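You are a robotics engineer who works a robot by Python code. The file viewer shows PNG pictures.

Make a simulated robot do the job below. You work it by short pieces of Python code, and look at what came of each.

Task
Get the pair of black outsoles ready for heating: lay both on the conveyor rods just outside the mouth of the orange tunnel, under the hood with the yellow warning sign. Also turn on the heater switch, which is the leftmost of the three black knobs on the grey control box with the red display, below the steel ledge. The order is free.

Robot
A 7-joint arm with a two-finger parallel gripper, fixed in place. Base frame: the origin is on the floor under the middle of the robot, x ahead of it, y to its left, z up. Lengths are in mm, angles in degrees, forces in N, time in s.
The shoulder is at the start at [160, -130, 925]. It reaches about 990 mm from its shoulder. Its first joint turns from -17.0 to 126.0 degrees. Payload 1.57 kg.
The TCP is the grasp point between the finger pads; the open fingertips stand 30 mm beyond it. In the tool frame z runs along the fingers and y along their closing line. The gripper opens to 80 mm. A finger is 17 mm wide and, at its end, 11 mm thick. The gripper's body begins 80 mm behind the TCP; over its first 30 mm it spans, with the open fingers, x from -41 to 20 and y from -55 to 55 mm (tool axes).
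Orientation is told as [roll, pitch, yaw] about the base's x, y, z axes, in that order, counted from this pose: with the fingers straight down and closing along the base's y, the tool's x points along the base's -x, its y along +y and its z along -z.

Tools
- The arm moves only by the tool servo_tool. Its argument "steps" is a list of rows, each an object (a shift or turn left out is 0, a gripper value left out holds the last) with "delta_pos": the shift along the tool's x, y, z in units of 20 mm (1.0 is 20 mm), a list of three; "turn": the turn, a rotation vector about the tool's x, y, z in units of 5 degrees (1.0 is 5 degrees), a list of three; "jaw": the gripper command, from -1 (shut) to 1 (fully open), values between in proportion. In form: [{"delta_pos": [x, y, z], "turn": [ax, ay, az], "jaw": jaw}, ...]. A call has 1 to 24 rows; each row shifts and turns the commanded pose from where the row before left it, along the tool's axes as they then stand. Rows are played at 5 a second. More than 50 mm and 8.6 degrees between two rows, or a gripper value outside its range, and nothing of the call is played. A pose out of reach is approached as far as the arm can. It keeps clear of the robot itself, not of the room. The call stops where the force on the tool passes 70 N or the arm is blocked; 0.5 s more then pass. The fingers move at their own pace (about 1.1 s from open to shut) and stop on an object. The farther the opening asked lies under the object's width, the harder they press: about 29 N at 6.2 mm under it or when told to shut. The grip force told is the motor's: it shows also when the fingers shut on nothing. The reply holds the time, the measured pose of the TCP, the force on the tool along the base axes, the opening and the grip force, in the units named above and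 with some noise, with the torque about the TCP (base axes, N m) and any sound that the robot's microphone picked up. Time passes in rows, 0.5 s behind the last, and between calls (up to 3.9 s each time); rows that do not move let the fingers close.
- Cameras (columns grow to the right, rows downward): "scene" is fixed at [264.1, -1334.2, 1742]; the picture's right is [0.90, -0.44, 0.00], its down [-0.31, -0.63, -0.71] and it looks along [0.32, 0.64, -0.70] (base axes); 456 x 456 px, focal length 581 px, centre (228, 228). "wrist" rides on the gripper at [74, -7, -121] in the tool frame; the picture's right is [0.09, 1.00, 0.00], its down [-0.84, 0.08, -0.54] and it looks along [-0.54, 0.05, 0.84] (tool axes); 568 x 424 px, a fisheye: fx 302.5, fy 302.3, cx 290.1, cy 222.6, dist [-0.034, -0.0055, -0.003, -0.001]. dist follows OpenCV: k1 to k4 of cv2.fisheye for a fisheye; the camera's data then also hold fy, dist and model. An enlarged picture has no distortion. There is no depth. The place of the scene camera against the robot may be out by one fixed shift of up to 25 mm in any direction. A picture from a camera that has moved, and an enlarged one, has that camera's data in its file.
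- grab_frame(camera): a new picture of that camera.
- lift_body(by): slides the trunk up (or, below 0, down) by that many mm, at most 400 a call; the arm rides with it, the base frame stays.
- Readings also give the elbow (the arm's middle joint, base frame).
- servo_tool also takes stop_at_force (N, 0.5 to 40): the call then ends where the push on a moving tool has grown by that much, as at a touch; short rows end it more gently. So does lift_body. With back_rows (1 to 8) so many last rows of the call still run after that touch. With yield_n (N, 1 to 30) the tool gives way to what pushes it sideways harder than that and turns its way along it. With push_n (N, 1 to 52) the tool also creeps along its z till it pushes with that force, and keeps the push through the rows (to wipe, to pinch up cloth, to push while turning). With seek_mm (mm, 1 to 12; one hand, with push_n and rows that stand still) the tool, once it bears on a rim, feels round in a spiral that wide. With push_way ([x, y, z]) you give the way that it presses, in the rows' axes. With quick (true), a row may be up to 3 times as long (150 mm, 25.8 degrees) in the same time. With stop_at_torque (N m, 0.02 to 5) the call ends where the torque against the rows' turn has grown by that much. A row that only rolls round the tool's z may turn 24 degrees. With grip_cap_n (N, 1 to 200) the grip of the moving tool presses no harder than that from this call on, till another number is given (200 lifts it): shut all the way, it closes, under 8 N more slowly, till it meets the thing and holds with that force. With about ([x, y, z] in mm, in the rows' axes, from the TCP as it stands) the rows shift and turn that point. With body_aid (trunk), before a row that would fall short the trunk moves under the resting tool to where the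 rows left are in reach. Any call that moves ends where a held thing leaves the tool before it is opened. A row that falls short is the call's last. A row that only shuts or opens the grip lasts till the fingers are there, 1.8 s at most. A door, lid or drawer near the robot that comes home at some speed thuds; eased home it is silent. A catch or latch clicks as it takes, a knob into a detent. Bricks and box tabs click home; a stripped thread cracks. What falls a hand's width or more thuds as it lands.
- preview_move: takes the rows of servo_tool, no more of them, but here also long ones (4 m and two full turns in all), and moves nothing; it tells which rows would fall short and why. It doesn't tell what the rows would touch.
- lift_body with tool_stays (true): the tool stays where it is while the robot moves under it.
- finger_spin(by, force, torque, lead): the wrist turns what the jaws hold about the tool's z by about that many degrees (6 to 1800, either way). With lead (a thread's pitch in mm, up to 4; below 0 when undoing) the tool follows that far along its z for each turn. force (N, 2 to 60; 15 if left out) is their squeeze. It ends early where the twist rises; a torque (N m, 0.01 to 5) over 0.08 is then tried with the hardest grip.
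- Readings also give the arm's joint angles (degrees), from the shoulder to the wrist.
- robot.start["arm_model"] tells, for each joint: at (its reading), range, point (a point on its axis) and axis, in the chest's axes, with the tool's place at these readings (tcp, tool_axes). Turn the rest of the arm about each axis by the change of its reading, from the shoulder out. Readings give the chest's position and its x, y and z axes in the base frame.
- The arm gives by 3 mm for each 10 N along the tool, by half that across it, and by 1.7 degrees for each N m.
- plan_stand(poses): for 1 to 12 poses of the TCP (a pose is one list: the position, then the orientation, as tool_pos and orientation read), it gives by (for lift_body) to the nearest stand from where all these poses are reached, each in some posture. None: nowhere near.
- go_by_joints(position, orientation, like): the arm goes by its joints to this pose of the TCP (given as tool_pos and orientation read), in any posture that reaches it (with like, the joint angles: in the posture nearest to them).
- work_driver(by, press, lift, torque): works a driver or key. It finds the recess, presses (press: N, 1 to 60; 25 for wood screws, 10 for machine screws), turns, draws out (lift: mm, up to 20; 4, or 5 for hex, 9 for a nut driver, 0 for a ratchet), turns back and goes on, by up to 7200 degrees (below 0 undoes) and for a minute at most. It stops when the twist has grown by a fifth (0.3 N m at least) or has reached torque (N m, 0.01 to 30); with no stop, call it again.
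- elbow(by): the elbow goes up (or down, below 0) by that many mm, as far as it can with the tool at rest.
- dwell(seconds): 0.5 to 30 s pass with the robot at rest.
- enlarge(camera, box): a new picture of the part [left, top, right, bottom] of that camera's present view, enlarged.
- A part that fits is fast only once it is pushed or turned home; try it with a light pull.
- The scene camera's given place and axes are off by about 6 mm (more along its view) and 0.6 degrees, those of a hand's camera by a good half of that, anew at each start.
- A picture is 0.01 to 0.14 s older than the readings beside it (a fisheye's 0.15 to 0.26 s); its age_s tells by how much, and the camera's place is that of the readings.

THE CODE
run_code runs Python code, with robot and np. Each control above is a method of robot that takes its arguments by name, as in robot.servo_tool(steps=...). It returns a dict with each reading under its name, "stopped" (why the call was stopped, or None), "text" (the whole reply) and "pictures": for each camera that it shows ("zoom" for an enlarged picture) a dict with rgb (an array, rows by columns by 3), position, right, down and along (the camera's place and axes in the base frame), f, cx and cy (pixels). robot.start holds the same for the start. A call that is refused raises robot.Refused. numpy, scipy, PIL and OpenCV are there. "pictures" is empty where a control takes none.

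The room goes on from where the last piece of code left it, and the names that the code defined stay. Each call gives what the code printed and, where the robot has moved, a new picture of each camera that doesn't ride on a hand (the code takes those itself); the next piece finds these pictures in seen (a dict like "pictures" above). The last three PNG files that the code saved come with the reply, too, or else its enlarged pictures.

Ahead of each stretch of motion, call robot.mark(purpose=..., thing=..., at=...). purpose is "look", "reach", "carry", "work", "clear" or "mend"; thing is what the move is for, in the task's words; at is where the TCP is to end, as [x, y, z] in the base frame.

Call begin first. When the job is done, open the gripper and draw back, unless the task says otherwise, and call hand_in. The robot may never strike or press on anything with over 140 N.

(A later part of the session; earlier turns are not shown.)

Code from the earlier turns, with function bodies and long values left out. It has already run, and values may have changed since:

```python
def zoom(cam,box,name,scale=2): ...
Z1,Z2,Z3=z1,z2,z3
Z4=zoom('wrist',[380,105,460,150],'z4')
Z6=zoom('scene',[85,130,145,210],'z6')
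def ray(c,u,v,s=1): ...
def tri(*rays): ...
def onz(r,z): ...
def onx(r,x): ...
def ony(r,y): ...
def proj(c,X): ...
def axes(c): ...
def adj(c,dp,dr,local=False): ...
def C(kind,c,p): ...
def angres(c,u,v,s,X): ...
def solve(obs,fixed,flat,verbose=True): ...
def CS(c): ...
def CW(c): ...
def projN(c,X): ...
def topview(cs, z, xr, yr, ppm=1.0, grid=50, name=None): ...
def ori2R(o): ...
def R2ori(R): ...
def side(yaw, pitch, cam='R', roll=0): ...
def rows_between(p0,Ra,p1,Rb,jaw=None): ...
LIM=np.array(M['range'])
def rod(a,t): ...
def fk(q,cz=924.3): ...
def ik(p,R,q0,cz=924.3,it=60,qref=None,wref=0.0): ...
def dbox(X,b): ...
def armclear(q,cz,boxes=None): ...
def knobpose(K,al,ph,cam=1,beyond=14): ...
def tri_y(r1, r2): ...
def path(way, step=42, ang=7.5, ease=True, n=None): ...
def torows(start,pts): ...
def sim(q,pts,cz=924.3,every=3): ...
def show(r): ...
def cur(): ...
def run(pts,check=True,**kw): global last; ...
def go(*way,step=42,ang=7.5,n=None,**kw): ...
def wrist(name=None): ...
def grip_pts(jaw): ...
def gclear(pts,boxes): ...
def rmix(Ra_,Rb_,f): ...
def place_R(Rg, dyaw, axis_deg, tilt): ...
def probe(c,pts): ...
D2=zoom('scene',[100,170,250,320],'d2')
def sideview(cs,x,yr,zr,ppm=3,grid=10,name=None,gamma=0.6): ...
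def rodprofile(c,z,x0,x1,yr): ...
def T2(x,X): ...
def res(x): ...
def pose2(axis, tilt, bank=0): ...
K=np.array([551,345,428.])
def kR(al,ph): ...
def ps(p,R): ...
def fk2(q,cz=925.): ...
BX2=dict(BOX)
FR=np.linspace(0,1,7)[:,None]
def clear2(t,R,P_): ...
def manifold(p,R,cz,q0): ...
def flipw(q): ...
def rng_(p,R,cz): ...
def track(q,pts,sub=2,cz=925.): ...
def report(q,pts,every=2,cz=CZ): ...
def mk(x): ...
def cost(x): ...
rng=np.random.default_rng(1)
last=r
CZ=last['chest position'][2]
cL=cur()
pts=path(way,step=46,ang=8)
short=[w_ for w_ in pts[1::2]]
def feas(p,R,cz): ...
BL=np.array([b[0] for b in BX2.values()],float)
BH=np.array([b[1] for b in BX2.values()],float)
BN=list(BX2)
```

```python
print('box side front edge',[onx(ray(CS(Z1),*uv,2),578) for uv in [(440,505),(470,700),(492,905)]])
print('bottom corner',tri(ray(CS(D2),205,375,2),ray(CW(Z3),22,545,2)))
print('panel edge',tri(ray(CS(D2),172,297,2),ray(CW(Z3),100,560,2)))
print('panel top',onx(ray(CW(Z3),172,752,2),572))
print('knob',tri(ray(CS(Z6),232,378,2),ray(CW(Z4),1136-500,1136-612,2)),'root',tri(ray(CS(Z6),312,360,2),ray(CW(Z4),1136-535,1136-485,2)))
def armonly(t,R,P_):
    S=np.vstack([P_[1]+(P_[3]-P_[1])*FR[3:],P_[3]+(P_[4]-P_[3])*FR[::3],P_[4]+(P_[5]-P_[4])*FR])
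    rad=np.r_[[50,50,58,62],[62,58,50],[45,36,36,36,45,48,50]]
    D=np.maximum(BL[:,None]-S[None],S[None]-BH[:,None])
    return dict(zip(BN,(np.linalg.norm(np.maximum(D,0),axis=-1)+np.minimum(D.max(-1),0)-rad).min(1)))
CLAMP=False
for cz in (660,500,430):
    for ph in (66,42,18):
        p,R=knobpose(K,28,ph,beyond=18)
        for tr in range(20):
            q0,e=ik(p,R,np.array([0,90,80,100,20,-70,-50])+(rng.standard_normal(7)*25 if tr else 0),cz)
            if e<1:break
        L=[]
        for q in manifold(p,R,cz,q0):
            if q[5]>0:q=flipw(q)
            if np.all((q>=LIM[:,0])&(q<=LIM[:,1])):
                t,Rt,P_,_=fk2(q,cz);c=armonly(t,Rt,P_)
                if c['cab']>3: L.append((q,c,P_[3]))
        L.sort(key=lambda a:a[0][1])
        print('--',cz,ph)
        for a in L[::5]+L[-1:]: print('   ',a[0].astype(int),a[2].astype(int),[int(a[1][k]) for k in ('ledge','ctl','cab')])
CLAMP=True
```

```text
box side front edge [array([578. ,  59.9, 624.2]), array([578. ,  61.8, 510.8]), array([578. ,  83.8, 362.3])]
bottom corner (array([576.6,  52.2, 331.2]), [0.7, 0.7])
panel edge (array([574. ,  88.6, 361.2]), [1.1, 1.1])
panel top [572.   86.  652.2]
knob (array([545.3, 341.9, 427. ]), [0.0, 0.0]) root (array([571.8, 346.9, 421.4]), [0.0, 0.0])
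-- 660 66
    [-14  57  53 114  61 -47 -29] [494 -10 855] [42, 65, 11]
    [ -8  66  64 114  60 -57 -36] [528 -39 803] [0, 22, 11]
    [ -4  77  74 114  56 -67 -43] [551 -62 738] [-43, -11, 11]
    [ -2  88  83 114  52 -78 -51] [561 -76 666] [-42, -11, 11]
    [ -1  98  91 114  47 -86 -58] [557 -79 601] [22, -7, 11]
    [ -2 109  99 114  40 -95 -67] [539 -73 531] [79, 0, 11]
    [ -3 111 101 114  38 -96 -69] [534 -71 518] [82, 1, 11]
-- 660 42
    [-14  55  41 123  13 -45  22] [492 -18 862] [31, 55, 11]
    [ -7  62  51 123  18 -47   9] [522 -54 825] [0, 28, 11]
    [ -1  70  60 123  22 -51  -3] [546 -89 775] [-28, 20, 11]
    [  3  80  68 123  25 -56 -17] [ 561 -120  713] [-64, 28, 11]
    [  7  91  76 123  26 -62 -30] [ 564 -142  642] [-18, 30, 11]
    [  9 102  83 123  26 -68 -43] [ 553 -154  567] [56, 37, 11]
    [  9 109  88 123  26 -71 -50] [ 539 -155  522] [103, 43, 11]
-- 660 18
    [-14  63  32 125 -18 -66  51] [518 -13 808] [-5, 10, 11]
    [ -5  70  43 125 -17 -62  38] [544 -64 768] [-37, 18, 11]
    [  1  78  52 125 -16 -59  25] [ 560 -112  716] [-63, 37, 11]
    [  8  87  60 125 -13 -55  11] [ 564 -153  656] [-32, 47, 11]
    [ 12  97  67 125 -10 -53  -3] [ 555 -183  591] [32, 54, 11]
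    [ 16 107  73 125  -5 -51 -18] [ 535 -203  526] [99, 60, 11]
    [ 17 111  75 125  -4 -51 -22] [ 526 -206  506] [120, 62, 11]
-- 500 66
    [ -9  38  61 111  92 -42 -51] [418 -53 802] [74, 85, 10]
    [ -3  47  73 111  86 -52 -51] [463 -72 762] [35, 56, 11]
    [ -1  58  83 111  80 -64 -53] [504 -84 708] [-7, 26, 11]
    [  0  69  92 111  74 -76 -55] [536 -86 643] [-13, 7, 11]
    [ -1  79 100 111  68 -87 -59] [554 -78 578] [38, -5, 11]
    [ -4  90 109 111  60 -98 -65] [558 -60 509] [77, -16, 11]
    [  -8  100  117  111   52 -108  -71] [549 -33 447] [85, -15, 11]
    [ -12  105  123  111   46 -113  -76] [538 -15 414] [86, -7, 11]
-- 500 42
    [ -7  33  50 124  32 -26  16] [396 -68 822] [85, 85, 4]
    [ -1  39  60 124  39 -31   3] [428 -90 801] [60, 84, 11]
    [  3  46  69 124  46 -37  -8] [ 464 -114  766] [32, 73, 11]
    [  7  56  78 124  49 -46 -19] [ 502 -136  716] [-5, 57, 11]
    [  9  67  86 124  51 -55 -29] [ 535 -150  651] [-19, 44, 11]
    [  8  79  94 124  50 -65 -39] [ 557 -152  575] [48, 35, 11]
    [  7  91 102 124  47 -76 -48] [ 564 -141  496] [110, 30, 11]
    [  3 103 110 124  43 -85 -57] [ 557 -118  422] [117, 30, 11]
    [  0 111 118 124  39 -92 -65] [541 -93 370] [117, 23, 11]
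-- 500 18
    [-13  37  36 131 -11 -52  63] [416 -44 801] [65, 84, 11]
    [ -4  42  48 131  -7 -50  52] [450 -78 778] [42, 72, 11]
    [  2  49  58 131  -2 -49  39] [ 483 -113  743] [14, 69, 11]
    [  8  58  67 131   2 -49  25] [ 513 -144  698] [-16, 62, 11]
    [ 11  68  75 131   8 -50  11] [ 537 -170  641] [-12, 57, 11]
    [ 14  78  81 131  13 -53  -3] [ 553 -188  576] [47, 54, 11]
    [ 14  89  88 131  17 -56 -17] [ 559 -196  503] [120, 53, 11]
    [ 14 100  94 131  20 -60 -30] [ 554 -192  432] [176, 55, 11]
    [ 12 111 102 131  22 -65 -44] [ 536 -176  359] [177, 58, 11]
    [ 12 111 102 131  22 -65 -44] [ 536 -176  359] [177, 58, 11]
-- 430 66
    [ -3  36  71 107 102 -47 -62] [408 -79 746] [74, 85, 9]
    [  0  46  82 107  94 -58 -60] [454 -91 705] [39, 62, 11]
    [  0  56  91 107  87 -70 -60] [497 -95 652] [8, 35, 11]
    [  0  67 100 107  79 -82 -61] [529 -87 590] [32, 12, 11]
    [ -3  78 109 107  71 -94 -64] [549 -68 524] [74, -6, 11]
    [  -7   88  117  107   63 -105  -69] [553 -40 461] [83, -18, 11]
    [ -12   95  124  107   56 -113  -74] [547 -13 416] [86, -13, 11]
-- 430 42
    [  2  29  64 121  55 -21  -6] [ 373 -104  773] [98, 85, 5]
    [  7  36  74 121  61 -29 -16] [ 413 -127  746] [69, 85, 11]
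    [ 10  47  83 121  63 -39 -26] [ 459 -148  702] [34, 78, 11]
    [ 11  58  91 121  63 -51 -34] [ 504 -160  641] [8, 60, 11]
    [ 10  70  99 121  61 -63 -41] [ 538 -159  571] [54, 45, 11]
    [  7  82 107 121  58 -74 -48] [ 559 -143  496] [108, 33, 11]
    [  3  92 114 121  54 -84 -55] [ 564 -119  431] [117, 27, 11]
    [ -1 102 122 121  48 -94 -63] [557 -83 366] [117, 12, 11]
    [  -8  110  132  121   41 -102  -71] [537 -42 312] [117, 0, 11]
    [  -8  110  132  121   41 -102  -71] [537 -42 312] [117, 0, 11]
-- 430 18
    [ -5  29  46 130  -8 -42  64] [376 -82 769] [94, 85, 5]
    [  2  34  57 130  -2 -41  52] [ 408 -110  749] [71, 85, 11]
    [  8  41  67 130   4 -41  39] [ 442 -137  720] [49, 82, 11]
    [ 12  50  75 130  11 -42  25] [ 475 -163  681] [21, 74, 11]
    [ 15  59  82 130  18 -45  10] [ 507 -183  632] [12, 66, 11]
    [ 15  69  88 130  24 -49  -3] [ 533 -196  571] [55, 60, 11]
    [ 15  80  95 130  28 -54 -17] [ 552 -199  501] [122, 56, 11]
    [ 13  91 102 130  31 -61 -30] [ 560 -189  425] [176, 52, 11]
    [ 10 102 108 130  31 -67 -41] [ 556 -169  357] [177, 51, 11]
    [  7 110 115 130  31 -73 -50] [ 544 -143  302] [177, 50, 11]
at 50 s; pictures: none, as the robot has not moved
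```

```python
BX2['ctl']=([572,50,330],[800,430,700])
BL=np.array([b[0] for b in BX2.values()],float);BH=np.array([b[1] for b in BX2.values()],float);BN=list(BX2)
K=np.array([551,344,425.])
c0=cur();qn=np.array(last['joint angles'])
for MIDy,al0 in [(-30,10),(60,10)]:
    print('=====',MIDy)
    MID=(np.array([512,MIDy,905.]),kR(al0,66),0.5)
    way=[c0,(np.array([700,-290,912.]),rmix(c0[1],MID[1],0.45),0.6),MID]
    pts=path(way,step=44);print(len(pts),robot.preview_move(steps=torows(c0,pts))['text'][:150])
    q=report(qn,pts,4,CZ)
    print('ride',[ (lambda c:(BN[c.argmin()],int(c.min())))(clear2(*[fk2(q,CZ-d)[i] for i in (0,1,2)])) for d in range(0,401,50)])
    M2=(MID[0]-[0,0,400],MID[1],0.5)
    for cz in np.linspace(CZ-400,440,6): q=report(q,[M2],1,cz)
    PRE=(np.array([526,322,492.]),kR(17,76),0.5)
    q=report(q,path([M2,(np.array([519,170,500.]),kR(12,70),0.5),PRE]),2,440)
    q=report(q,path([PRE,(*knobpose(K,28,76,beyond=18),0.5)],step=20),2,440)
    q=report(q,[(*knobpose(K,28,f,beyond=18),0.5) for f in np.arange(71,14,-5)],2,440)
```

```text
===== -30
13 every row is in reach
0 [ 850. -393.  913.] 0.0 [ 47.  67.  19.  63.  60.  63. -38.] elb [ 434. -402. 1181.] [('hood', 60), ('soles', 126)]
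4 [ 705. -295.  912.] 0.0 [ 48.  45.  18. 102.  55.  50. -56.] elb [ 377. -353. 1316.] [('hood', 85), ('ledge', 140)]
8 [ 591. -167.  909.] 0.0 [ 42.  29.  22. 129.  57.  33. -64.] elb [ 337. -271. 1393.] [('phone', 128), ('ledge', 140)]
12 [512. -30. 905.] 0.0 [ 24.  19.  29. 143.  61.  16. -54.] elb [ 319. -181. 1426.] [('cab', 104), ('cup', 111)]
ride [('cab', 104), ('ledge', 98), ('ledge', 54), ('ledge', 33), ('ledge', 33), ('ledge', 20), ('ledge', 20), ('col', -22), ('col', -30)]
0 [512. -30. 505.] 0.0 [ 24.  19.  29. 143.  61.  16. -54.] elb [ 319. -181. 1026.] [('col', -30), ('ledge', 35)]
0 [512. -30. 505.] 0.0 [ 18.  11.  22. 142.  51.  25. -41.] elb [ 271. -152. 1003.] [('col', -54), ('ledge', 35)]
0 [512. -30. 505.] 0.0 [ 16.   4.  19. 139.  43.  33. -32.] elb [ 228. -137.  970.] [('col', -75), ('ledge', 35)]
0 [512. -30. 505.] 0.0 [ 16.  -1.  18. 136.  38.  40. -25.] elb [ 191. -127.  931.] [('col', -94), ('ledge', 35)]
0 [512. -30. 505.] 0.0 [ 17.  -5.  17. 132.  35.  48. -20.] elb [ 162. -119.  888.] [('col', -108), ('ledge', 35)]
0 [512. -30. 505.] 0.0 [ 17.  -9.  17. 127.  33.  55. -15.] elb [ 141. -112.  844.] [('col', -129), ('ledge', 35)]
0 [513. -10. 505.] 0.0 [ 16.  -9.  19. 127.  32.  53. -12.] elb [ 141. -111.  844.] [('col', -129), ('ledge', 35)]
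2 [515.  68. 503.] 0.0 [ 12.  -6.  29. 124.  28.  47.   4.] elb [ 154. -109.  845.] [('col', -118), ('cab', 20)]
4 [518. 146. 501.] 0.0 [  7.  -0.  40. 119.  16.  41.  24.] elb [ 191. -109.  843.] [('col', -94), ('cab', -9)]
6 [521. 224. 498.] 0.0 [ -3.   9.  44. 111.  -7.  40.  52.] elb [250. -98. 834.] [('col', -64), ('cab', -39)]
8 [525. 302. 493.] 0.0 [-15.  20.  46. 100. -28.  47.  75.] elb [312. -61. 809.] [('cab', -53), ('col', -33)]
9 [526. 322. 492.] 0.0 [-15.  24.  51.  97. -35.  51.  81.] elb [334. -52. 798.] [('cab', -40), ('col', -22)]
0 [529. 325. 483.] 0.0 [-15.  25.  52.  98. -40.  50.  85.] elb [340. -50. 794.] [('cab', -37), ('col', -19)]
2 [540. 337. 449.] 0.0 [-15.  31.  57. 101. -61.  50. 102.] elb [371. -40. 774.] [('cab', -28), ('col', -4)]
3 [543. 340. 440.] 0.0 [-15.  33.  58. 102. -66.  51. 107.] elb [381. -37. 767.] [('cab', -26), ('col', 0)]
0 [543. 339. 440.] 0.0 [-12.  32.  58. 105. -68.  45. 111.] elb [376. -49. 773.] [('cab', -19), ('col', -1)]
2 [543. 336. 439.] 0.0 [ -9.  28.  57. 112. -76.  31. 123.] elb [361. -66. 786.] [('cab', -26), ('col', -9)]
4 [543. 334. 437.] 0.0 [ -9.  25.  52. 117. -98.  19. 149.] elb [344. -72. 796.] [('cab', -33), ('col', -17)]
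6 [543. 332. 435.] 0.0 [   7.   38.   72.  123. -125.   30.  169.] elb [ 419. -125.  751.] [('knobs', 5), ('ctl', 7)]
8 [543. 330. 433.] 0.0 [  13.   55.   84.  127. -139.   43.  171.] elb [ 494. -170.  666.] [('knobs', 2), ('ledge', 5)]
10 [543. 329. 431.] 0.0 [  15.   71.   89.  130. -152.   51.  172.] elb [ 537. -194.  573.] [('knobs', 2), ('ctl', 7)]
11 [543. 329. 429.] 0.0 [  16.   78.   90.  131. -159.   53.  172.] elb [ 549. -201.  528.] [('knobs', 2), ('ctl', 7)]
===== 60
15 every row is in reach
0 [ 850. -393.  913.] 0.0 [ 47.  67.  19.  63.  60.  63. -38.] elb [ 434. -402. 1181.] [('hood', 60), ('soles', 126)]
4 [ 707. -297.  912.] 0.0 [ 48.  45.  18. 101.  55.  51. -56.] elb [ 378. -355. 1315.] [('hood', 85), ('ledge', 140)]
8 [ 606. -169.  910.] 0.0 [ 44.  31.  23. 128.  60.  34. -65.] elb [ 342. -283. 1385.] [('phone', 128), ('ledge', 140)]
12 [530.  -9. 907.] 0.0 [ 28.  23.  35. 142.  73.  14. -62.] elb [ 334. -196. 1417.] [('cup', 81), ('cab', 91)]
14 [512.  60. 905.] 0.0 [ 10.  21.  31. 141.  67.   9. -46.] elb [ 338. -141. 1421.] [('cab', 26), ('cup', 89)]
ride [('cab', 26), ('cab', 26), ('cab', 26), ('cab', 26), ('cab', 26), ('ledge', 20), ('ledge', 20), ('col', -15), ('col', -21)]
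0 [512.  60. 505.] 0.0 [ 10.  21.  31. 141.  67.   9. -46.] elb [ 338. -141. 1021.] [('col', -21), ('cab', 26)]
0 [512.  60. 505.] 0.0 [ -4.  12.  15. 139.  55.  19. -31.] elb [ 281. -112. 1000.] [('col', -49), ('cab', 26)]
0 [512.  60. 505.] 0.0 [ -8.   6.  10. 137.  44.  26. -18.] elb [ 239. -112.  967.] [('col', -70), ('cab', 26)]
0 [512.  60. 505.] 0.0 [ -9.   1.   9. 133.  36.  33.  -9.] elb [ 204. -117.  929.] [('col', -87), ('cab', 26)]
0 [512.  60. 505.] 0.0 [ -9.  -3.   8. 129.  31.  40.  -2.] elb [ 176. -122.  888.] [('col', -101), ('cab', 26)]
0 [512.  60. 505.] 0.0 [ -9.  -6.   8. 125.  28.  47.   3.] elb [ 155. -126.  845.] [('col', -117), ('cab', 26)]
0 [513.  79. 504.] 0.0 [-10.  -5.  10. 124.  26.  46.   7.] elb [ 161. -123.  845.] [('col', -111), ('cab', 16)]
2 [518. 154. 501.] 0.0 [-15.   0.  19. 118.  15.  41.  26.] elb [ 195. -108.  843.] [('col', -92), ('cab', -13)]
4 [522. 228. 497.] 0.0 [-15.   8.  32. 110.  -4.  40.  50.] elb [243. -87. 834.] [('col', -68), ('cab', -42)]
6 [525. 303. 493.] 0.0 [-15.  20.  46. 100. -28.  47.  75.] elb [312. -60. 809.] [('cab', -54), ('col', -33)]
7 [526. 322. 492.] 0.0 [-15.  24.  51.  97. -35.  51.  81.] elb [334. -52. 798.] [('cab', -40), ('col', -22)]
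0 [529. 325. 483.] 0.0 [-15.  25.  52.  98. -40.  50.  85.] elb [340. -50. 794.] [('cab', -37), ('col', -19)]
2 [540. 337. 449.] 0.0 [-15.  31.  57. 101. -61.  50. 102.] elb [371. -40. 774.] [('cab', -28), ('col', -4)]
3 [543. 340. 440.] 0.0 [-15.  33.  58. 102. -66.  51. 107.] elb [381. -37. 767.] [('cab', -26), ('col', 0)]
0 [543. 339. 440.] 0.0 [-12.  32.  58. 105. -68.  45. 111.] elb [376. -49. 773.] [('cab', -19), ('col', -1)]
2 [543. 336. 439.] 0.0 [ -9.  28.  57. 112. -76.  31. 123.] elb [361. -66. 786.] [('cab', -26), ('col', -9)]
4 [543. 334. 437.] 0.0 [ -9.  25.  52. 117. -98.  19. 149.] elb [344. -72. 796.] [('cab', -33), ('col', -17)]
6 [543. 332. 435.] 0.0 [   7.   38.   72.  123. -125.   30.  169.] elb [ 419. -125.  751.] [('knobs', 5), ('ctl', 7)]
8 [543. 330. 433.] 0.0 [  13.   55.   84.  127. -139.   43.  171.] elb [ 494. -170.  666.] [('knobs', 2), ('ledge', 5)]
10 [543. 329. 431.] 0.0 [  15.   71.   89.  130. -152.   51.  172.] elb [ 537. -194.  573.] [('knobs', 2), ('ctl', 7)]
11 [543. 329. 429.] 0.0 [  16.   78.   90.  131. -159.   53.  172.] elb [ 549. -201.  528.] [('knobs', 2), ('ctl', 7)]
at 50 s; pictures: scene
```

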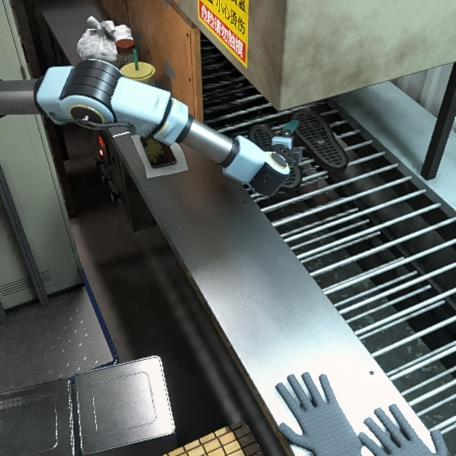

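```python
BX2.pop('col');BL=np.array([b[0] for b in BX2.values()],float);BH=np.array([b[1] for b in BX2.values()],float);BN=list(BX2)
CZ2=445.
def rest(q,MID,verbose=True):
    M2=(MID[0]-[0,0,400],MID[1],0.5)
    print('ride',[ (lambda c:(BN[c.argmin()],int(c.min())))(clear2(*[fk2(q,CZ-d)[i] for i in (0,1,2)])) for d in range(0,401,80)])
    for cz in np.linspace(CZ-400,CZ2,11)[1:]:
        q=track(q,[M2],2,cz)[0][0]
    q=report(q,[M2],1,CZ2)
    PRE=(np.array([526,322,492.]),kR(17,76),0.5)
    q=report(q,path([M2,(np.array([519,170,500.]),kR(12,70),0.5),PRE]),3,CZ2)
    q=report(q,path([PRE,(*knobpose(K,28,76,beyond=18),0.5)],step=20),9,CZ2)
    q=report(q,[(*knobpose(K,28,f,beyond=18),0.5) for f in np.arange(71,14,-5)],4,CZ2)
CLAMP=False
for MID in [(np.array([505,20,905.]),kR(10,60),0.5),(np.array([505,60,905.]),kR(10,66),0.5)]:
    q0,e=ik(MID[0],MID[1],[55,65,65,138,90,-30,-80],CZ)
    L=[]
    for q in manifold(MID[0],MID[1],CZ,q0):
        if q[5]>0:q=flipw(q)
        if np.all((q>=LIM[:,0])&(q<=LIM[:,1])): L.append(q)
    L.sort(key=lambda a:a[2])
    for q in L[::5]: print(q.round(0),fk2(q,CZ)[2][3].round(0))
    for j3 in (55,68):
        qg=min(L,key=lambda a:abs(a[2]-j3)+abs(a[4]-80)*0.01)
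        print('== goal',qg.round(0))
        jp=[(*fk2(qn+(qg-qn)*f,CZ)[:2],0.5) for f in np.linspace(0,1,17)[1:]]
        CLAMP=True
        q=report(qn,jp,3,CZ); rest(q,MID); CLAMP=False
CLAMP=True
```

```text
520. 314. 496.] 8.5 [100. -18. 147. 100.   8.  42.  47.] elb [209.  19. 818.] [('cab', -116), ('disp', 19)]
0 [521. 314. 489.] 11.0 [100. -18. 147. 102.   6.  39.  49.] elb [207.  20. 818.] [('cab', -117), ('knobs', 17)]
3 [523. 312. 460.] 28.6 [ 96. -18. 147. 110. -10.  25.  65.] elb [199.  22. 818.] [('cab', -119), ('knobs', 10)]
0 [527. 316. 456.] 22.5 [ 97. -18. 147. 111.  -5.  20.  62.] elb [201.  21. 818.] [('cab', -117), ('knobs', 11)]
4 [634. 238. 457.] 96.1 [113. -18. 147. 118. 107.   5. -44.] elb [239.   5. 818.] [('ctl', -92), ('cab', -72)]
8 [532. 319. 451.] 17.8 [104. -18. 147. 129. 147.  31. -74.] elb [220.  15. 818.] [('cab', -86), ('knobs', 15)]
11 [523. 309. 466.] 37.1 [106. -18. 147. 134. 153.  47. -74.] elb [223.  14. 818.] [('cab', -76), ('knobs', 24)]
== goal [ 50.  39.  68. 144. 108.  -8. -99.]
0 [ 879. -379.  924.] 0.0 [ 46.  68.  22.  62.  64.  60. -39.] elb [ 441. -398. 1172.] [('hood', 52), ('soles', 138)]
3 [ 886. -293.  948.] 0.0 [ 46.  62.  29.  79.  75.  48. -51.] elb [ 434. -382. 1217.] [('hood', 37), ('soles', 162)]
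6 [ 857. -191.  959.] 0.0 [ 44.  55.  36.  95.  85.  36. -64.] elb [ 424. -357. 1265.] [('hood', 22), ('tunnel', 117)]
9 [783. -88. 955.] 0.0 [ 42.  46.  40. 111.  94.  27. -74.] elb [ 409. -317. 1317.] [('tunnel', 8), ('hood', 21)]
12 [662.  -8. 935.] 0.0 [ 37.  35.  42. 128.  96.  19. -79.] elb [ 381. -263. 1369.] [('cup', 43), ('tunnel', 94)]
15 [505.  20. 905.] 0.0 [ 31.  24.  43. 144.  78.  12. -66.] elb [ 339. -205. 1413.] [('cab', 64), ('cup', 97)]
ride [('cab', 64), ('cab', 64), ('ledge', 40), ('ledge', 27), ('ledge', 27), ('ledge', 43)]
0 [505.  20. 505.] 0.0 [ 27.  -9.  30. 129.  43.  54. -18.] elb [140. -98. 848.] [('ledge', 43), ('ctl', 47)]
0 [507.  39. 505.] 0.0 [ 26.  -9.  33. 128.  42.  51. -14.] elb [142. -98. 848.] [('ctl', 38), ('ledge', 41)]
3 [518. 152. 501.] 0.0 [ 20.   1.  54. 119.  16.  40.  25.] elb [ 197. -110.  848.] [('cab', -10), ('knobs', 16)]
6 [524. 265. 495.] 0.0 [ -5.  17.  52. 106. -23.  43.  69.] elb [296. -88. 825.] [('cab', -36), ('knobs', 10)]
8 [526. 322. 492.] 0.0 [-15.  25.  51.  97. -36.  50.  81.] elb [336. -52. 801.] [('cab', -39), ('disp', 12)]
0 [529. 325. 483.] 0.0 [-15.  26.  52.  98. -40.  49.  85.] elb [342. -50. 798.] [('cab', -36), ('disp', 12)]
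3 [543. 340. 440.] 0.0 [-15.  34.  58. 102. -67.  51. 108.] elb [384. -36. 769.] [('cab', -25), ('ctl', 7)]
0 [543. 339. 440.] 0.0 [-12.  32.  58. 106. -69.  45. 112.] elb [379. -48. 776.] [('cab', -18), ('ctl', 7)]
4 [543. 334. 437.] 0.0 [  -8.   26.   53.  118. -101.   20.  151.] elb [350. -72. 798.] [('cab', -30), ('ctl', 7)]
8 [543. 330. 433.] 0.0 [  13.   56.   84.  127. -140.   43.  171.] elb [ 498. -169.  665.] [('ledge', 2), ('knobs', 2)]
11 [543. 329. 429.] 0.0 [  16.   78.   90.  131. -160.   53.  172.] elb [ 550. -200.  528.] [('knobs', 2), ('ctl', 7)]
[-13.  18.   6. 142. -98. -17. 122.] [ 317.  -91. 1429.]
[  -0.   19.   20.  142. -102.  -13.  125.] [ 325. -117. 1427.]
[  11.   21.   32.  142. -110.   -9.  131.] [ 335. -142. 1423.]
[  17.   23.   40.  142. -122.   -6.  143.] [ 341. -161. 1418.]
[  21.   24.   44.  142. -135.   -4.  156.] [ 345. -171. 1415.]
[  22.   24.   46.  142. -149.   -3.  170.] [ 348. -177. 1413.]
[  27.   27.   52.  142.  151.   -3. -131.] [ 355. -195. 1407.]
[  28.   28.   53.  142.  137.   -4. -117.] [ 357. -201. 1404.]
[  30.   29.   56.  142.  123.   -5. -103.] [ 361. -210. 1400.]
[ 34.  32.  61. 142. 109.  -9. -91.] [ 368. -228. 1391.]
[ 39.  38.  69. 142.  99. -16. -82.] [ 384. -266. 1366.]
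[ 44.  49.  78. 142.  93. -28. -78.] [ 408. -316. 1318.]
[ 46.  59.  84. 142.  91. -40. -77.] [ 429. -352. 1263.]
[ 47.  71.  91. 142.  88. -53. -78.] [ 451. -380. 1187.]
[ 46.  84.  97. 142.  85. -67. -79.] [ 468. -389. 1105.]
[ 43.  96. 103. 142.  83. -81. -80.] [ 478. -379. 1021.]
[ 40. 108. 110. 142.  80. -95. -82.] [ 481. -350.  944.]
== goal [  29.   28.   55.  142.  129.   -5. -109.]
0 [ 885. -370.  932.] 0.0 [ 45.  68.  22.  62.  65.  60. -39.] elb [ 444. -394. 1176.] [('hood', 41), ('soles', 146)]
3 [ 905. -262.  973.] 0.0 [ 43.  61.  31.  78.  76.  46. -52.] elb [ 442. -367. 1226.] [('hood', 9), ('soles', 187)]
6 [ 879. -144.  988.] 0.0 [ 41.  53.  38.  94.  89.  32. -67.] elb [ 434. -334. 1274.] [('hood', -7), ('tunnel', 68)]
9 [801. -33. 977.] 0.0 [ 36.  44.  42. 110. 103.  21. -81.] elb [ 420. -286. 1326.] [('tunnel', -38), ('hood', -3)]
12 [671.  45. 944.] 0.0 [ 28.  34.  42. 126. 109.  12. -86.] elb [ 390. -224. 1377.] [('cup', 7), ('tunnel', 86)]
15 [505.  60. 905.] 0.0 [ 38.  37.  67. 142. 100. -15. -82.] elb [ 381. -259. 1371.] [('cab', 21), ('cup', 96)]
ride [('cab', 21), ('cab', 21), ('cab', 21), ('cab', 21), ('cab', 21), ('cab', 21)]
0 [505.  60. 505.] 0.0 [  63.   43.  115.  126.  139.  -53. -109.] elb [ 311. -352.  749.] [('cab', 21), ('ctl', 40)]
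0 [508.  79. 504.] 0.0 [  60.   41.  113.  125.  139.  -52. -108.] elb [ 318. -332.  759.] [('cab', 11), ('ctl', 38)]
3 [520. 191. 499.] 0.0 [  33.   30.   93.  115.  140.  -48. -101.] elb [ 346. -206.  797.] [('disp', 11), ('knobs', 14)]
6 [526. 303. 493.] 0.0 [ -1.  31.  71. 100. 133. -55. -91.] elb [378. -91. 784.] [('cab', -2), ('knobs', 10)]
7 [526. 322. 492.] 0.0 [ -5.  32.  68.  97. 131. -57. -89.] elb [384. -73. 778.] [('cab', -3), ('disp', 12)]
0 [529. 325. 483.] 0.0 [ -7.  32.  67.  98. 128. -56. -87.] elb [383. -67. 777.] [('cab', -5), ('disp', 12)]
3 [543. 340. 440.] 0.0 [-15.  34.  58. 102. 113. -51. -72.] elb [384. -36. 770.] [('cab', -25), ('ctl', 7)]
0 [543. 339. 440.] 0.0 [-12.  32.  58. 106. 111. -45. -68.] elb [379. -48. 776.] [('cab', -18), ('ctl', 7)]
4 [543. 334. 437.] 0.0 [ -8.  26.  53. 118.  79. -20. -29.] elb [350. -72. 798.] [('cab', -30), ('ctl', 7)]
8 [543. 330. 433.] 0.0 [  9.  43.  73. 127.  30. -35.  11.] elb [ 445. -140.  733.] [('knobs', 2), ('ctl', 7)]
11 [543. 329. 429.] 0.0 [ 14.  59.  78. 131.  10. -47.  18.] elb [ 511. -176.  643.] [('ledge', 2), ('knobs', 2)]
== goal [ 39.  38.  69. 142.  99. -16. -82.]
0 [ 882. -372.  923.] 0.0 [ 45.  68.  22.  62.  64.  60. -38.] elb [ 445. -394. 1173.] [('hood', 47), ('soles', 137)]
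3 [ 895. -265.  945.] 0.0 [ 42.  61.  28.  78.  73.  46. -47.] elb [ 447. -366. 1220.] [('hood', 24), ('soles', 158)]
6 [ 865. -144.  955.] 0.0 [ 39.  54.  34.  94.  83.  34. -57.] elb [ 442. -329. 1270.] [('hood', 14), ('tunnel', 69)]
9 [784. -30. 952.] 0.0 [ 34.  45.  39. 110.  91.  23. -65.] elb [ 427. -282. 1322.] [('tunnel', -33), ('hood', 14)]
12 [657.  48. 933.] 0.0 [ 28.  34.  42. 126.  92.  13. -68.] elb [ 395. -225. 1373.] [('cup', -3), ('tunnel', 99)]
15 [505.  60. 905.] 0.0 [ 12.  21.  34. 142.  69.   8. -47.] elb [ 336. -146. 1422.] [('cab', 21), ('cup', 96)]
ride [('cab', 21), ('cab', 21), ('cab', 21), ('cab', 21), ('cab', 21), ('cab', 21)]
0 [505.  60. 505.] 0.0 [ -2.  -7.  14. 126.  30.  47.   1.] elb [ 149. -121.  850.] [('cab', 21), ('ctl', 40)]
0 [508.  79. 504.] 0.0 [ -3.  -6.  17. 125.  28.  45.   6.] elb [ 157. -119.  850.] [('cab', 11), ('ctl', 38)]
3 [520. 191. 499.] 0.0 [-12.   4.  29. 115.   6.  39.  38.] elb [220. -99. 844.] [('cab', -23), ('disp', 11)]
6 [526. 303. 493.] 0.0 [-15.  21.  46. 100. -29.  47.  75.] elb [314. -60. 813.] [('cab', -54), ('knobs', 10)]
7 [526. 322. 492.] 0.0 [-15.  25.  51.  97. -36.  50.  81.] elb [336. -52. 801.] [('cab', -39), ('disp', 12)]
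0 [529. 325. 483.] 0.0 [-15.  26.  52.  98. -40.  49.  85.] elb [342. -50. 798.] [('cab', -36), ('disp', 12)]
3 [543. 340. 440.] 0.0 [-15.  34.  58. 102. -67.  51. 108.] elb [384. -36. 769.] [('cab', -25), ('ctl', 7)]
0 [543. 339. 440.] 0.0 [-12.  32.  58. 106. -69.  45. 112.] elb [379. -48. 776.] [('cab', -18), ('ctl', 7)]
4 [543. 334. 437.] 0.0 [  -8.   26.   53.  118. -101.   20.  151.] elb [350. -72. 798.] [('cab', -30), ('ctl', 7)]
8 [543. 330. 433.] 0.0 [  13.   56.   84.  127. -140.   43.  171.] elb [ 498. -169.  665.] [('ledge', 2), ('knobs', 2)]
11 [543. 329. 429.] 0.0 [  16.   78.   90.  131. -160.   53.  172.] elb [ 550. -200.  528.] [('knobs', 2), ('ctl', 7)]
at 50 s; pictures: none, as the robot has not moved
```

```python
def fullsim(q,MID,cz2,ph0=76,verbose=False):
    M2=(MID[0]-[0,0,400],MID[1],0.5);log=[]
    def add(q,cz,tag):
        t,R,P_,_=fk2(q,cz);c=armonly(t,R,P_);log.append((tag,q,c['cab'],c['ledge'],c['ctl'],c['tins'],P_[3]))
    for d in range(0,401,50): add(q,CZ-d,'ride')
    for cz in np.linspace(CZ-400,cz2,11)[1:]:
        q=track(q,[M2],2,cz)[0][0];add(q,cz,'stay')
    PRE=(np.array([526,322,492.]),kR(17,ph0),0.5)
    for tag,pp in [('lane',path([M2,(np.array([519,170,500.]),kR(12,70),0.5),PRE],step=25)),('in',path([PRE,(*knobpose(K,28,ph0,beyond=18),0.5)],step=20)),('turn',[(*knobpose(K,28,f,beyond=18),0.5) for f in np.arange(ph0-5,ph0-56,-5)])]:
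        for o in track(q,pp,2,cz2): q=o[0];add(q,cz2,tag)
    out=[]
    for tag in ('ride','stay','lane','in','turn'):
        L=[l for l in log if l[0]==tag]
        out.append((tag,[int(min(l[k] for l in L)) for k in (2,3,4)],L[-1][1].astype(int).tolist()))
    return out
for MID in [(np.array([505,-30,905.]),kR(10,66),0.5),(np.array([505,30,905.]),kR(10,66),0.5)]:
    CLAMP=False
    q0,e=ik(MID[0],MID[1],[55,65,75,138,90,-40,-80],CZ);L=[]
    for q in manifold(MID[0],MID[1],CZ,q0):
        if q[5]>0:q=flipw(q)
        if np.all((q>=LIM[:,0])&(q<=LIM[:,1])) and q[4]>0: L.append(q)
    CLAMP=True
    for j2 in (45,55,65,80,95):
        qg=min(L,key=lambda a:abs(a[1]-j2))
        print('==',MID[0],qg.round(0),fk2(qg,CZ)[2][3].round(0))
        for l in fullsim(qg,MID,445): print('   ',l)
```

```text
== [505. -30. 905.] [  61.   45.   77.  144.  108.  -23. -105.] [ 337. -368. 1334.]
    ('ride', [135, 43, 150], [60, 45, 76, 144, 107, -22, -104])
    ('stay', [135, 43, 150], [78, 49, 118, 128, 142, -57, -121])
    ('lane', [-9, 36, 50], [-6, 30, 65, 97, 133, -55, -90])
    ('in', [-28, 52, 65], [-15, 33, 58, 102, 113, -51, -72])
    ('turn', [-28, 6, 67], [12, 54, 76, 130, 16, -43, 16])
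== [505. -30. 905.] [  63.   54.   82.  144.  102.  -32. -100.] [ 345. -405. 1291.]
    ('ride', [135, 43, 150], [62, 53, 82, 144, 101, -31, -99])
    ('stay', [135, 43, 150], [75, 53, 119, 128, 138, -60, -116])
    ('lane', [1, 36, 50], [-4, 33, 69, 97, 129, -57, -88])
    ('in', [-25, 52, 65], [-15, 33, 58, 102, 113, -51, -72])
    ('turn', [-28, 6, 67], [12, 54, 76, 130, 16, -43, 16])
== [505. -30. 905.] [ 64.  65.  88. 144.  97. -44. -96.] [ 357. -441. 1226.]
    ('ride', [135, 43, 150], [63, 65, 88, 144, 96, -43, -96])
    ('stay', [135, 43, 150], [71, 59, 121, 128, 132, -65, -110])
    ('lane', [19, 36, 50], [-2, 37, 76, 97, 124, -61, -85])
    ('in', [-6, 52, 65], [-11, 37, 64, 102, 108, -55, -70])
    ('turn', [-2, 2, 62], [13, 59, 80, 130, 20, -45, 8])
== [505. -30. 905.] [ 63.  80.  96. 144.  93. -60. -94.] [ 373. -467. 1130.]
    ('ride', [135, 43, 150], [63, 80, 95, 144, 92, -60, -94])
    ('stay', [135, 43, 150], [64, 68, 125, 128, 125, -75, -102])
    ('lane', [35, 36, 50], [0, 45, 85, 97, 114, -69, -80])
    ('in', [11, 39, 57], [-7, 45, 75, 102, 100, -64, -67])
    ('turn', [11, 1, 55], [15, 68, 86, 130, 25, -49, -4])
== [505. -30. 905.] [ 61.  95. 103. 144.  90. -77. -94.] [ 390. -462. 1029.]
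    ('ride', [135, 43, 150], [60, 95, 102, 144, 89, -77, -93])
    ('stay', [135, 43, 150], [56, 77, 130, 128, 119, -86, -95])
    ('lane', [35, 0, 21], [0, 55, 95, 97, 105, -80, -76])
    ('in', [11, 5, 22], [-5, 55, 86, 102, 91, -76, -66])
    ('turn', [11, -1, 26], [15, 80, 93, 130, 29, -55, -18])
== [505.  30. 905.] [ 49.  46.  76. 143.  98. -24. -86.] [ 382. -327. 1333.]
    ('ride', [86, 43, 103], [48, 45, 76, 143, 97, -24, -85])
    ('stay', [86, 43, 103], [66, 48, 117, 127, 137, -56, -109])
    ('lane', [4, 36, 50], [-4, 34, 70, 97, 128, -58, -88])
    ('in', [-22, 52, 65], [-14, 34, 59, 102, 112, -51, -72])
    ('turn', [-24, 4, 66], [12, 54, 77, 130, 17, -43, 15])
== [505.  30. 905.] [ 51.  55.  82. 143.  94. -34. -84.] [ 399. -365. 1285.]
    ('ride', [86, 43, 103], [51, 54, 82, 143, 93, -34, -83])
    ('stay', [86, 43, 103], [63, 52, 118, 127, 132, -60, -105])
    ('lane', [16, 36, 50], [-2, 37, 75, 97, 124, -61, -85])
    ('in', [-8, 52, 65], [-11, 36, 63, 102, 109, -54, -70])
    ('turn', [-6, 1, 62], [13, 58, 80, 130, 19, -45, 9])
== [505.  30. 905.] [ 52.  64.  88. 143.  91. -45. -83.] [ 414. -394. 1231.]
    ('ride', [86, 43, 103], [52, 64, 87, 143, 91, -44, -82])
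    ('stay', [86, 43, 103], [60, 57, 119, 127, 128, -64, -100])
    ('lane', [32, 36, 50], [-1, 41, 80, 97, 119, -65, -82])
    ('in', [9, 52, 65], [-9, 40, 69, 102, 105, -59, -69])
    ('turn', [11, 1, 58], [14, 63, 83, 130, 22, -47, 2])
== [505.  30. 905.] [ 52.  80.  95. 143.  88. -61. -83.] [ 435. -417. 1134.]
    ('ride', [86, 38, 103], [51, 79, 94, 143, 88, -61, -83])
    ('stay', [86, 41, 103], [53, 67, 123, 127, 121, -75, -93])
    ('lane', [35, 21, 41], [0, 49, 90, 97, 110, -74, -78])
    ('in', [11, 25, 41], [-6, 49, 80, 102, 97, -69, -66])
    ('turn', [11, 0, 45], [15, 73, 89, 130, 27, -51, -10])
== [505.  30. 905.] [ 50.  95. 102. 143.  85. -78. -84.] [ 450. -411. 1034.]
    ('ride', [86, 27, 103], [49, 94, 102, 143, 85, -78, -83])
    ('stay', [86, 31, 103], [45, 77, 129, 127, 114, -87, -86])
    ('lane', [35, -9, 10], [-1, 60, 99, 97, 101, -85, -75])
    ('in', [11, -3, 11], [-5, 60, 90, 102, 88, -81, -66])
    ('turn', [11, 3, 14], [14, 85, 96, 130, 31, -58, -24])
at 50 s; pictures: none, as the robot has not moved
```

```python
c0=cur();qn=np.array(last['joint angles'])
for MID,qs in [((np.array([505,20,905.]),kR(10,66),0.5),[53,66,88,143,91,-46,-85]),((np.array([505,-20,905.]),kR(10,66),0.5),[61,72,91,144,94,-52,-93])]:
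    qg,e=ik(MID[0],MID[1],qs,CZ);print('=====',MID[0],qg.round(0),e)
    for l in fullsim(qg,MID,428): print('   ',l)
    for A_,f in [([700,-330,905],0.35),([620,-290,900],0.6)]:
        A=(np.array(A_,float),rmix(c0[1],MID[1],f),0.5)
        pts=path([c0,A],step=44);qa=track(qn,pts,3,CZ)[-1][0];print(' A',A_,qa.round(0))
        for g in np.linspace(0,1,7):
            t,R,P_,_=fk2(qa+(qg-qa)*g,CZ);c=clear2(t,R,P_);k=np.argsort(c)[:2]
            print('     ',t.round(0),R[:,2].round(2),[(BN[a],int(c[a])) for a in k])
```

```text
===== [505.  20. 905.] [ 54.  66.  88. 144.  92. -46. -85.] 7.33959535203006e-05
    ('ride', [94, 43, 111], [54, 65, 88, 143, 91, -46, -85])
    ('stay', [94, 43, 110], [61, 58, 122, 125, 130, -67, -102])
    ('lane', [28, 36, 50], [-1, 40, 81, 95, 121, -66, -84])
    ('in', [6, 52, 65], [-8, 39, 70, 101, 107, -60, -71])
    ('turn', [11, 11, 63], [15, 60, 84, 129, 25, -45, 2])
 A [700, -330, 905] [ 52.  48.  18.  99.  56.  54. -57.]
      [ 700. -330.  905.] [ 0.49  0.66 -0.56] [('hood', 99), ('ledge', 133)]
      [ 724. -246.  877.] [ 0.52  0.64 -0.57] [('hood', 104), ('ledge', 105)]
      [ 721. -162.  862.] [ 0.51  0.61 -0.6 ] [('phone', 79), ('tunnel', 90)]
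      [692. -85. 860.] [ 0.45  0.59 -0.67] [('tunnel', 61), ('phone', 77)]
      [641. -24. 869.] [ 0.36  0.56 -0.75] [('cup', 59), ('phone', 86)]
      [575.  12. 885.] [ 0.25  0.5  -0.83] [('cup', 32), ('cab', 96)]
      [505.  19. 905.] [ 0.17  0.4  -0.9 ] [('cab', 56), ('cup', 97)]
 A [620, -290, 900] [ 51.  38.  16. 115.  51.  47. -64.]
      [ 620. -290.  900.] [ 0.37  0.59 -0.72] [('ledge', 129), ('hood', 155)]
      [ 646. -216.  869.] [ 0.4   0.58 -0.71] [('ledge', 98), ('phone', 102)]
      [ 651. -142.  853.] [ 0.4   0.56 -0.73] [('phone', 70), ('ledge', 82)]
      [634. -77. 850.] [ 0.36  0.54 -0.76] [('phone', 68), ('ledge', 80)]
      [600. -25. 860.] [ 0.3   0.51 -0.8 ] [('cup', 59), ('phone', 79)]
      [555.   8. 880.] [ 0.24  0.47 -0.85] [('cup', 50), ('cab', 87)]
      [505.  19. 905.] [ 0.17  0.4  -0.9 ] [('cab', 56), ('cup', 97)]
===== [505. -20. 905.] [ 62.  72.  92. 144.  94. -52. -93.] 0.08273884548875729
    ('ride', [127, 43, 142], [62, 72, 91, 144, 94, -51, -93])
    ('stay', [127, 43, 142], [66, 62, 124, 126, 130, -71, -105])
    ('lane', [29, 36, 50], [-1, 40, 81, 95, 121, -66, -84])
    ('in', [8, 52, 65], [-8, 39, 71, 101, 106, -60, -71])
    ('turn', [11, 11, 63], [15, 60, 84, 129, 25, -45, 2])
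 A [700, -330, 905] [ 52.  48.  18.  99.  56.  54. -57.]
      [ 700. -330.  905.] [ 0.49  0.66 -0.56] [('hood', 99), ('ledge', 133)]
      [ 722. -254.  870.] [ 0.54  0.63 -0.57] [('ledge', 98), ('hood', 112)]
      [ 718. -177.  851.] [ 0.53  0.6  -0.61] [('phone', 68), ('ledge', 79)]
      [ 688. -107.  848.] [ 0.47  0.57 -0.67] [('phone', 65), ('tunnel', 70)]
      [638. -53. 860.] [ 0.37  0.55 -0.75] [('phone', 77), ('cup', 87)]
      [574. -22. 881.] [ 0.26  0.49 -0.83] [('cup', 63), ('phone', 102)]
      [505. -21. 905.] [ 0.17  0.4  -0.9 ] [('cab', 94), ('cup', 112)]
 A [620, -290, 900] [ 51.  38.  16. 115.  51.  47. -64.]
      [ 620. -290.  900.] [ 0.37  0.59 -0.72] [('ledge', 129), ('hood', 155)]
      [ 644. -222.  862.] [ 0.41  0.57 -0.71] [('ledge', 91), ('phone', 100)]
      [ 647. -155.  843.] [ 0.41  0.55 -0.73] [('phone', 60), ('ledge', 72)]
      [631. -95. 840.] [ 0.38  0.53 -0.76] [('phone', 58), ('ledge', 70)]
      [598. -50. 852.] [ 0.31  0.5  -0.81] [('phone', 71), ('ledge', 83)]
      [554. -24. 876.] [ 0.24  0.46 -0.85] [('cup', 74), ('phone', 101)]
      [505. -21. 905.] [ 0.17  0.4  -0.9 ] [('cab', 94), ('cup', 112)]
at 50 s; pictures: none, as the robot has not moved
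```

```python
MID=(np.array([505,-12,918.]),kR(10,66),0.5)
qg,e=ik(MID[0],MID[1],[60,69,91,144,94,-51,-92],CZ);print(qg.round(0),e)
A=(np.array([610,-290,885.]),rmix(c0[1],MID[1],0.62),0.5)
pts=path([c0,A],step=42)
robot.mark(purpose='reach',thing='heater switch',at=MID[0].tolist())
r=run(pts)
qa=np.array(last['joint angles']);CZ=last['chest position'][2]
for g in np.linspace(0,1,9):
    t,R,P_,_=fk2(qa+(qg-qa)*g,CZ);c=clear2(t,R,P_);k=np.argsort(c)[:2]
    print('     ',t.round(0),R[:,2].round(2),[(BN[a],int(c[a])) for a in k])
for l in fullsim(qg,MID,428): print('   ',l)
```

```text
[ 61.  69.  93. 144.  97. -50. -93.] 0.00021548092066899836
{'stopped': None, 'clock': 52.6, 'tool_pos': [611.8, -290.6, 886.2], 'orientation': [42.0, -11.6, -18.8], 'force': [-1.5, 0.4, 0.0], 'torque': [0.01, -0.01, -0.02], 'finger_gap': 60.5, 'grasp_force': 0.0, 'joint angles': [52.0, 39.1, 17.3, 115.8, 49.9, 44.1, -65.7], 'elbow': [342.7, -343.5, 1350.6], 'chest position': [160.5, -0.4, 1059.3]}
["joints allow a turn about the tool's z of: [250.0, -210.0]"]
      [ 612. -290.  888.] [ 0.36  0.58 -0.73] [('ledge', 117), ('phone', 166)]
      [ 635. -238.  866.] [ 0.4   0.57 -0.72] [('ledge', 95), ('phone', 114)]
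      [ 646. -186.  852.] [ 0.41  0.56 -0.72] [('phone', 75), ('ledge', 82)]
      [ 645. -136.  848.] [ 0.41  0.54 -0.74] [('phone', 65), ('ledge', 77)]
      [632. -92. 851.] [ 0.38  0.52 -0.76] [('phone', 69), ('ledge', 81)]
      [610. -56. 862.] [ 0.34  0.5  -0.79] [('phone', 80), ('cup', 89)]
      [579. -29. 878.] [ 0.29  0.48 -0.83] [('cup', 68), ('phone', 98)]
      [544. -15. 899.] [ 0.23  0.45 -0.87] [('cup', 74), ('cab', 99)]
      [505. -13. 920.] [ 0.17  0.4  -0.9 ] [('cab', 86), ('cup', 108)]
    ('ride', [121, 43, 137], [61, 69, 93, 143, 96, -50, -92])
    ('stay', [120, 43, 136], [65, 60, 125, 124, 131, -71, -105])
    ('lane', [27, 36, 50], [-1, 39, 81, 95, 121, -66, -84])
    ('in', [5, 52, 65], [-8, 39, 70, 101, 107, -60, -71])
    ('turn', [11, 11, 63], [15, 60, 84, 129, 25, -45, 3])
at 53 s; pictures: scene
```

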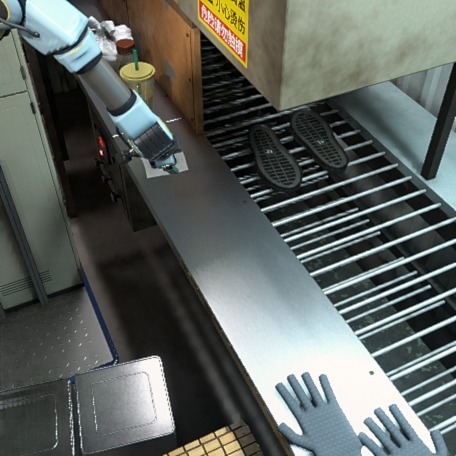

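```python
try:
    r=robot.go_by_joints(position=MID[0].tolist(),orientation=R2ori(MID[1]),like=qg.round(1).tolist()); last=r; show(r)
    W17=wrist('w17')
except robot.Refused as ex: print('refused',ex)
```

```text
{'stopped': None, 'clock': 55.5, 'tool_pos': [504.2, -12.1, 917.6], 'orientation': [24.2, -9.3, -4.0], 'force': [0.2, 0.3, -0.5], 'torque': [-0.01, 0.04, -0.03], 'finger_gap': 60.5, 'grasp_force': 0.1, 'joint angles': [61.1, 67.1, 92.0, 144.0, 96.8, -48.1, -92.6], 'elbow': [369.4, -434.8, 1215.8], 'chest position': [160.5, -0.2, 1059.0]}
at 55 s; pictures: scene, w17.png
```

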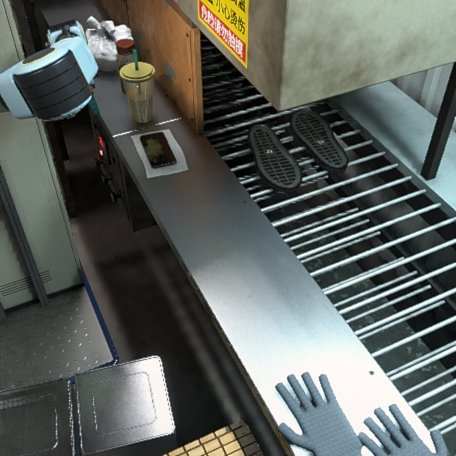

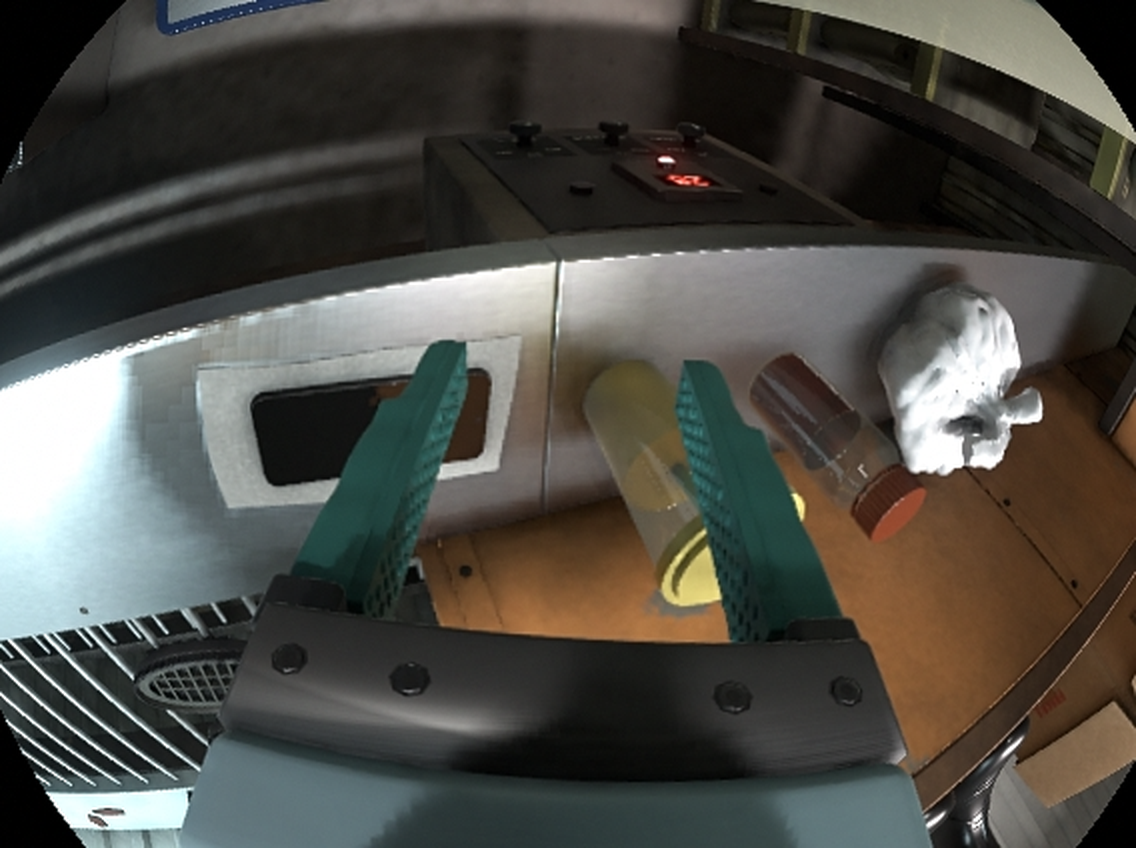

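```python
robot.mark(purpose='reach',thing='heater switch',at=[504,-12,518])
r=robot.lift_body(by=-400); last=r; show(r); print(r['trunk travel left (down, up)'])
W18=wrist('w18')
```

```text
{'stopped': None, 'clock': 60.7, 'tool_pos': [504.1, -11.3, 517.9], 'orientation': [24.2, -9.2, -4.0], 'force': [0.6, -0.2, 0.2], 'torque': [-0.01, 0.0, -0.02], 'finger_gap': 60.5, 'grasp_force': 0.1, 'joint angles': [60.9, 67.8, 91.8, 144.1, 96.1, -48.5, -92.3], 'elbow': [376.6, -435.2, 815.7], 'chest position': [161.3, 0.1, 662.4]}
[-235.0, 555.0]
at 61 s; pictures: scene, w18.png
```

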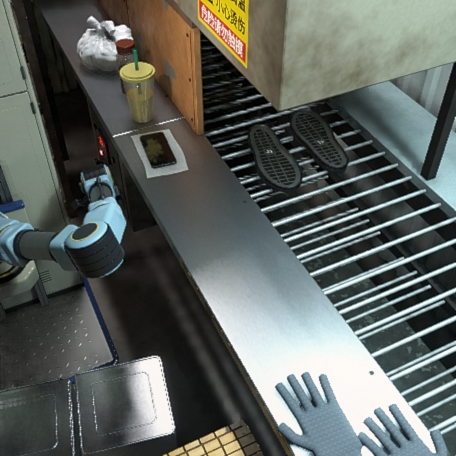

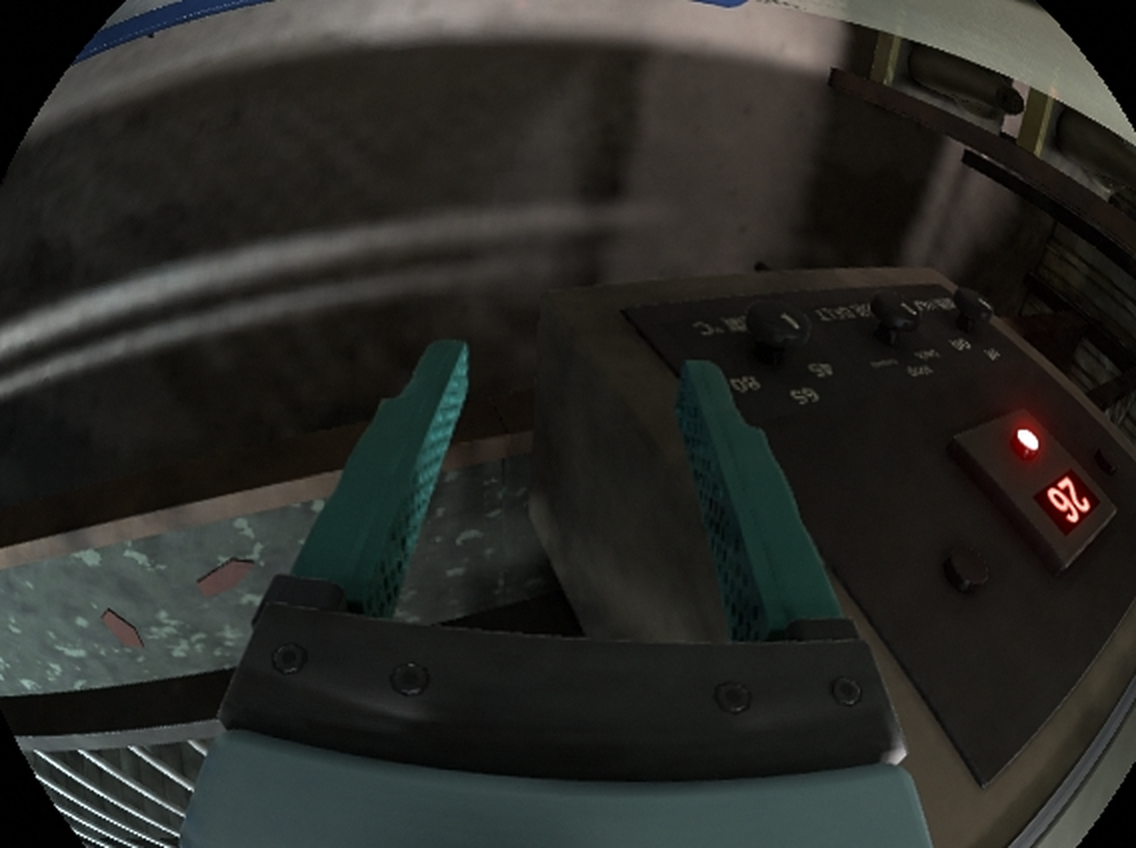

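```python
r=robot.lift_body(by=-232,tool_stays=True); last=r; show(r); print(r['trunk travel left (down, up)'])
W19=wrist()
H1=zoom('wrist',[420,120,520,220],'h1')
H2=zoom('wrist',[460,180,568,300],'h2')
```

```text
{'stopped': None, 'clock': 64.6, 'tool_pos': [504.5, -11.2, 518.4], 'orientation': [24.2, -9.2, -4.0], 'force': [-0.1, 0.4, -0.6], 'torque': [-0.02, -0.02, 0.05], 'finger_gap': 60.5, 'grasp_force': 0.2, 'joint angles': [66.0, 59.9, 125.2, 124.7, 132.2, -71.4, -106.4], 'elbow': [324.6, -423.7, 649.2], 'chest position': [160.3, -0.4, 428.2]}
[-3.0, 787.0]
h1 3.16 times; it has an f, cx and cy of its own (568, 568, 3) {'position': array([410.7, -59.9, 614. ]), 'right': array([-0.0914,  0.9162,  0.3902]), 'down': array([ 0.7284, -0.2057,  0.6536]), 'along': array([ 0.6791,  0.344 , -0.6485]), 'f': 956.6, 'cx': -441.7, 'cy': 513.7, 'age_s': 0.188}
h2 2.21 times; it has an f, cx and cy of its own (568, 568, 3) {'position': array([410.7, -59.9, 614. ]), 'right': array([-0.0914,  0.9162,  0.3902]), 'down': array([ 0.7284, -0.2057,  0.6536]), 'along': array([ 0.6791,  0.344 , -0.6485]), 'f': 668.4, 'cx': -427.6, 'cy': 218.7, 'age_s': 0.188}
at 65 s; pictures: scene, h1.png, h2.png
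```

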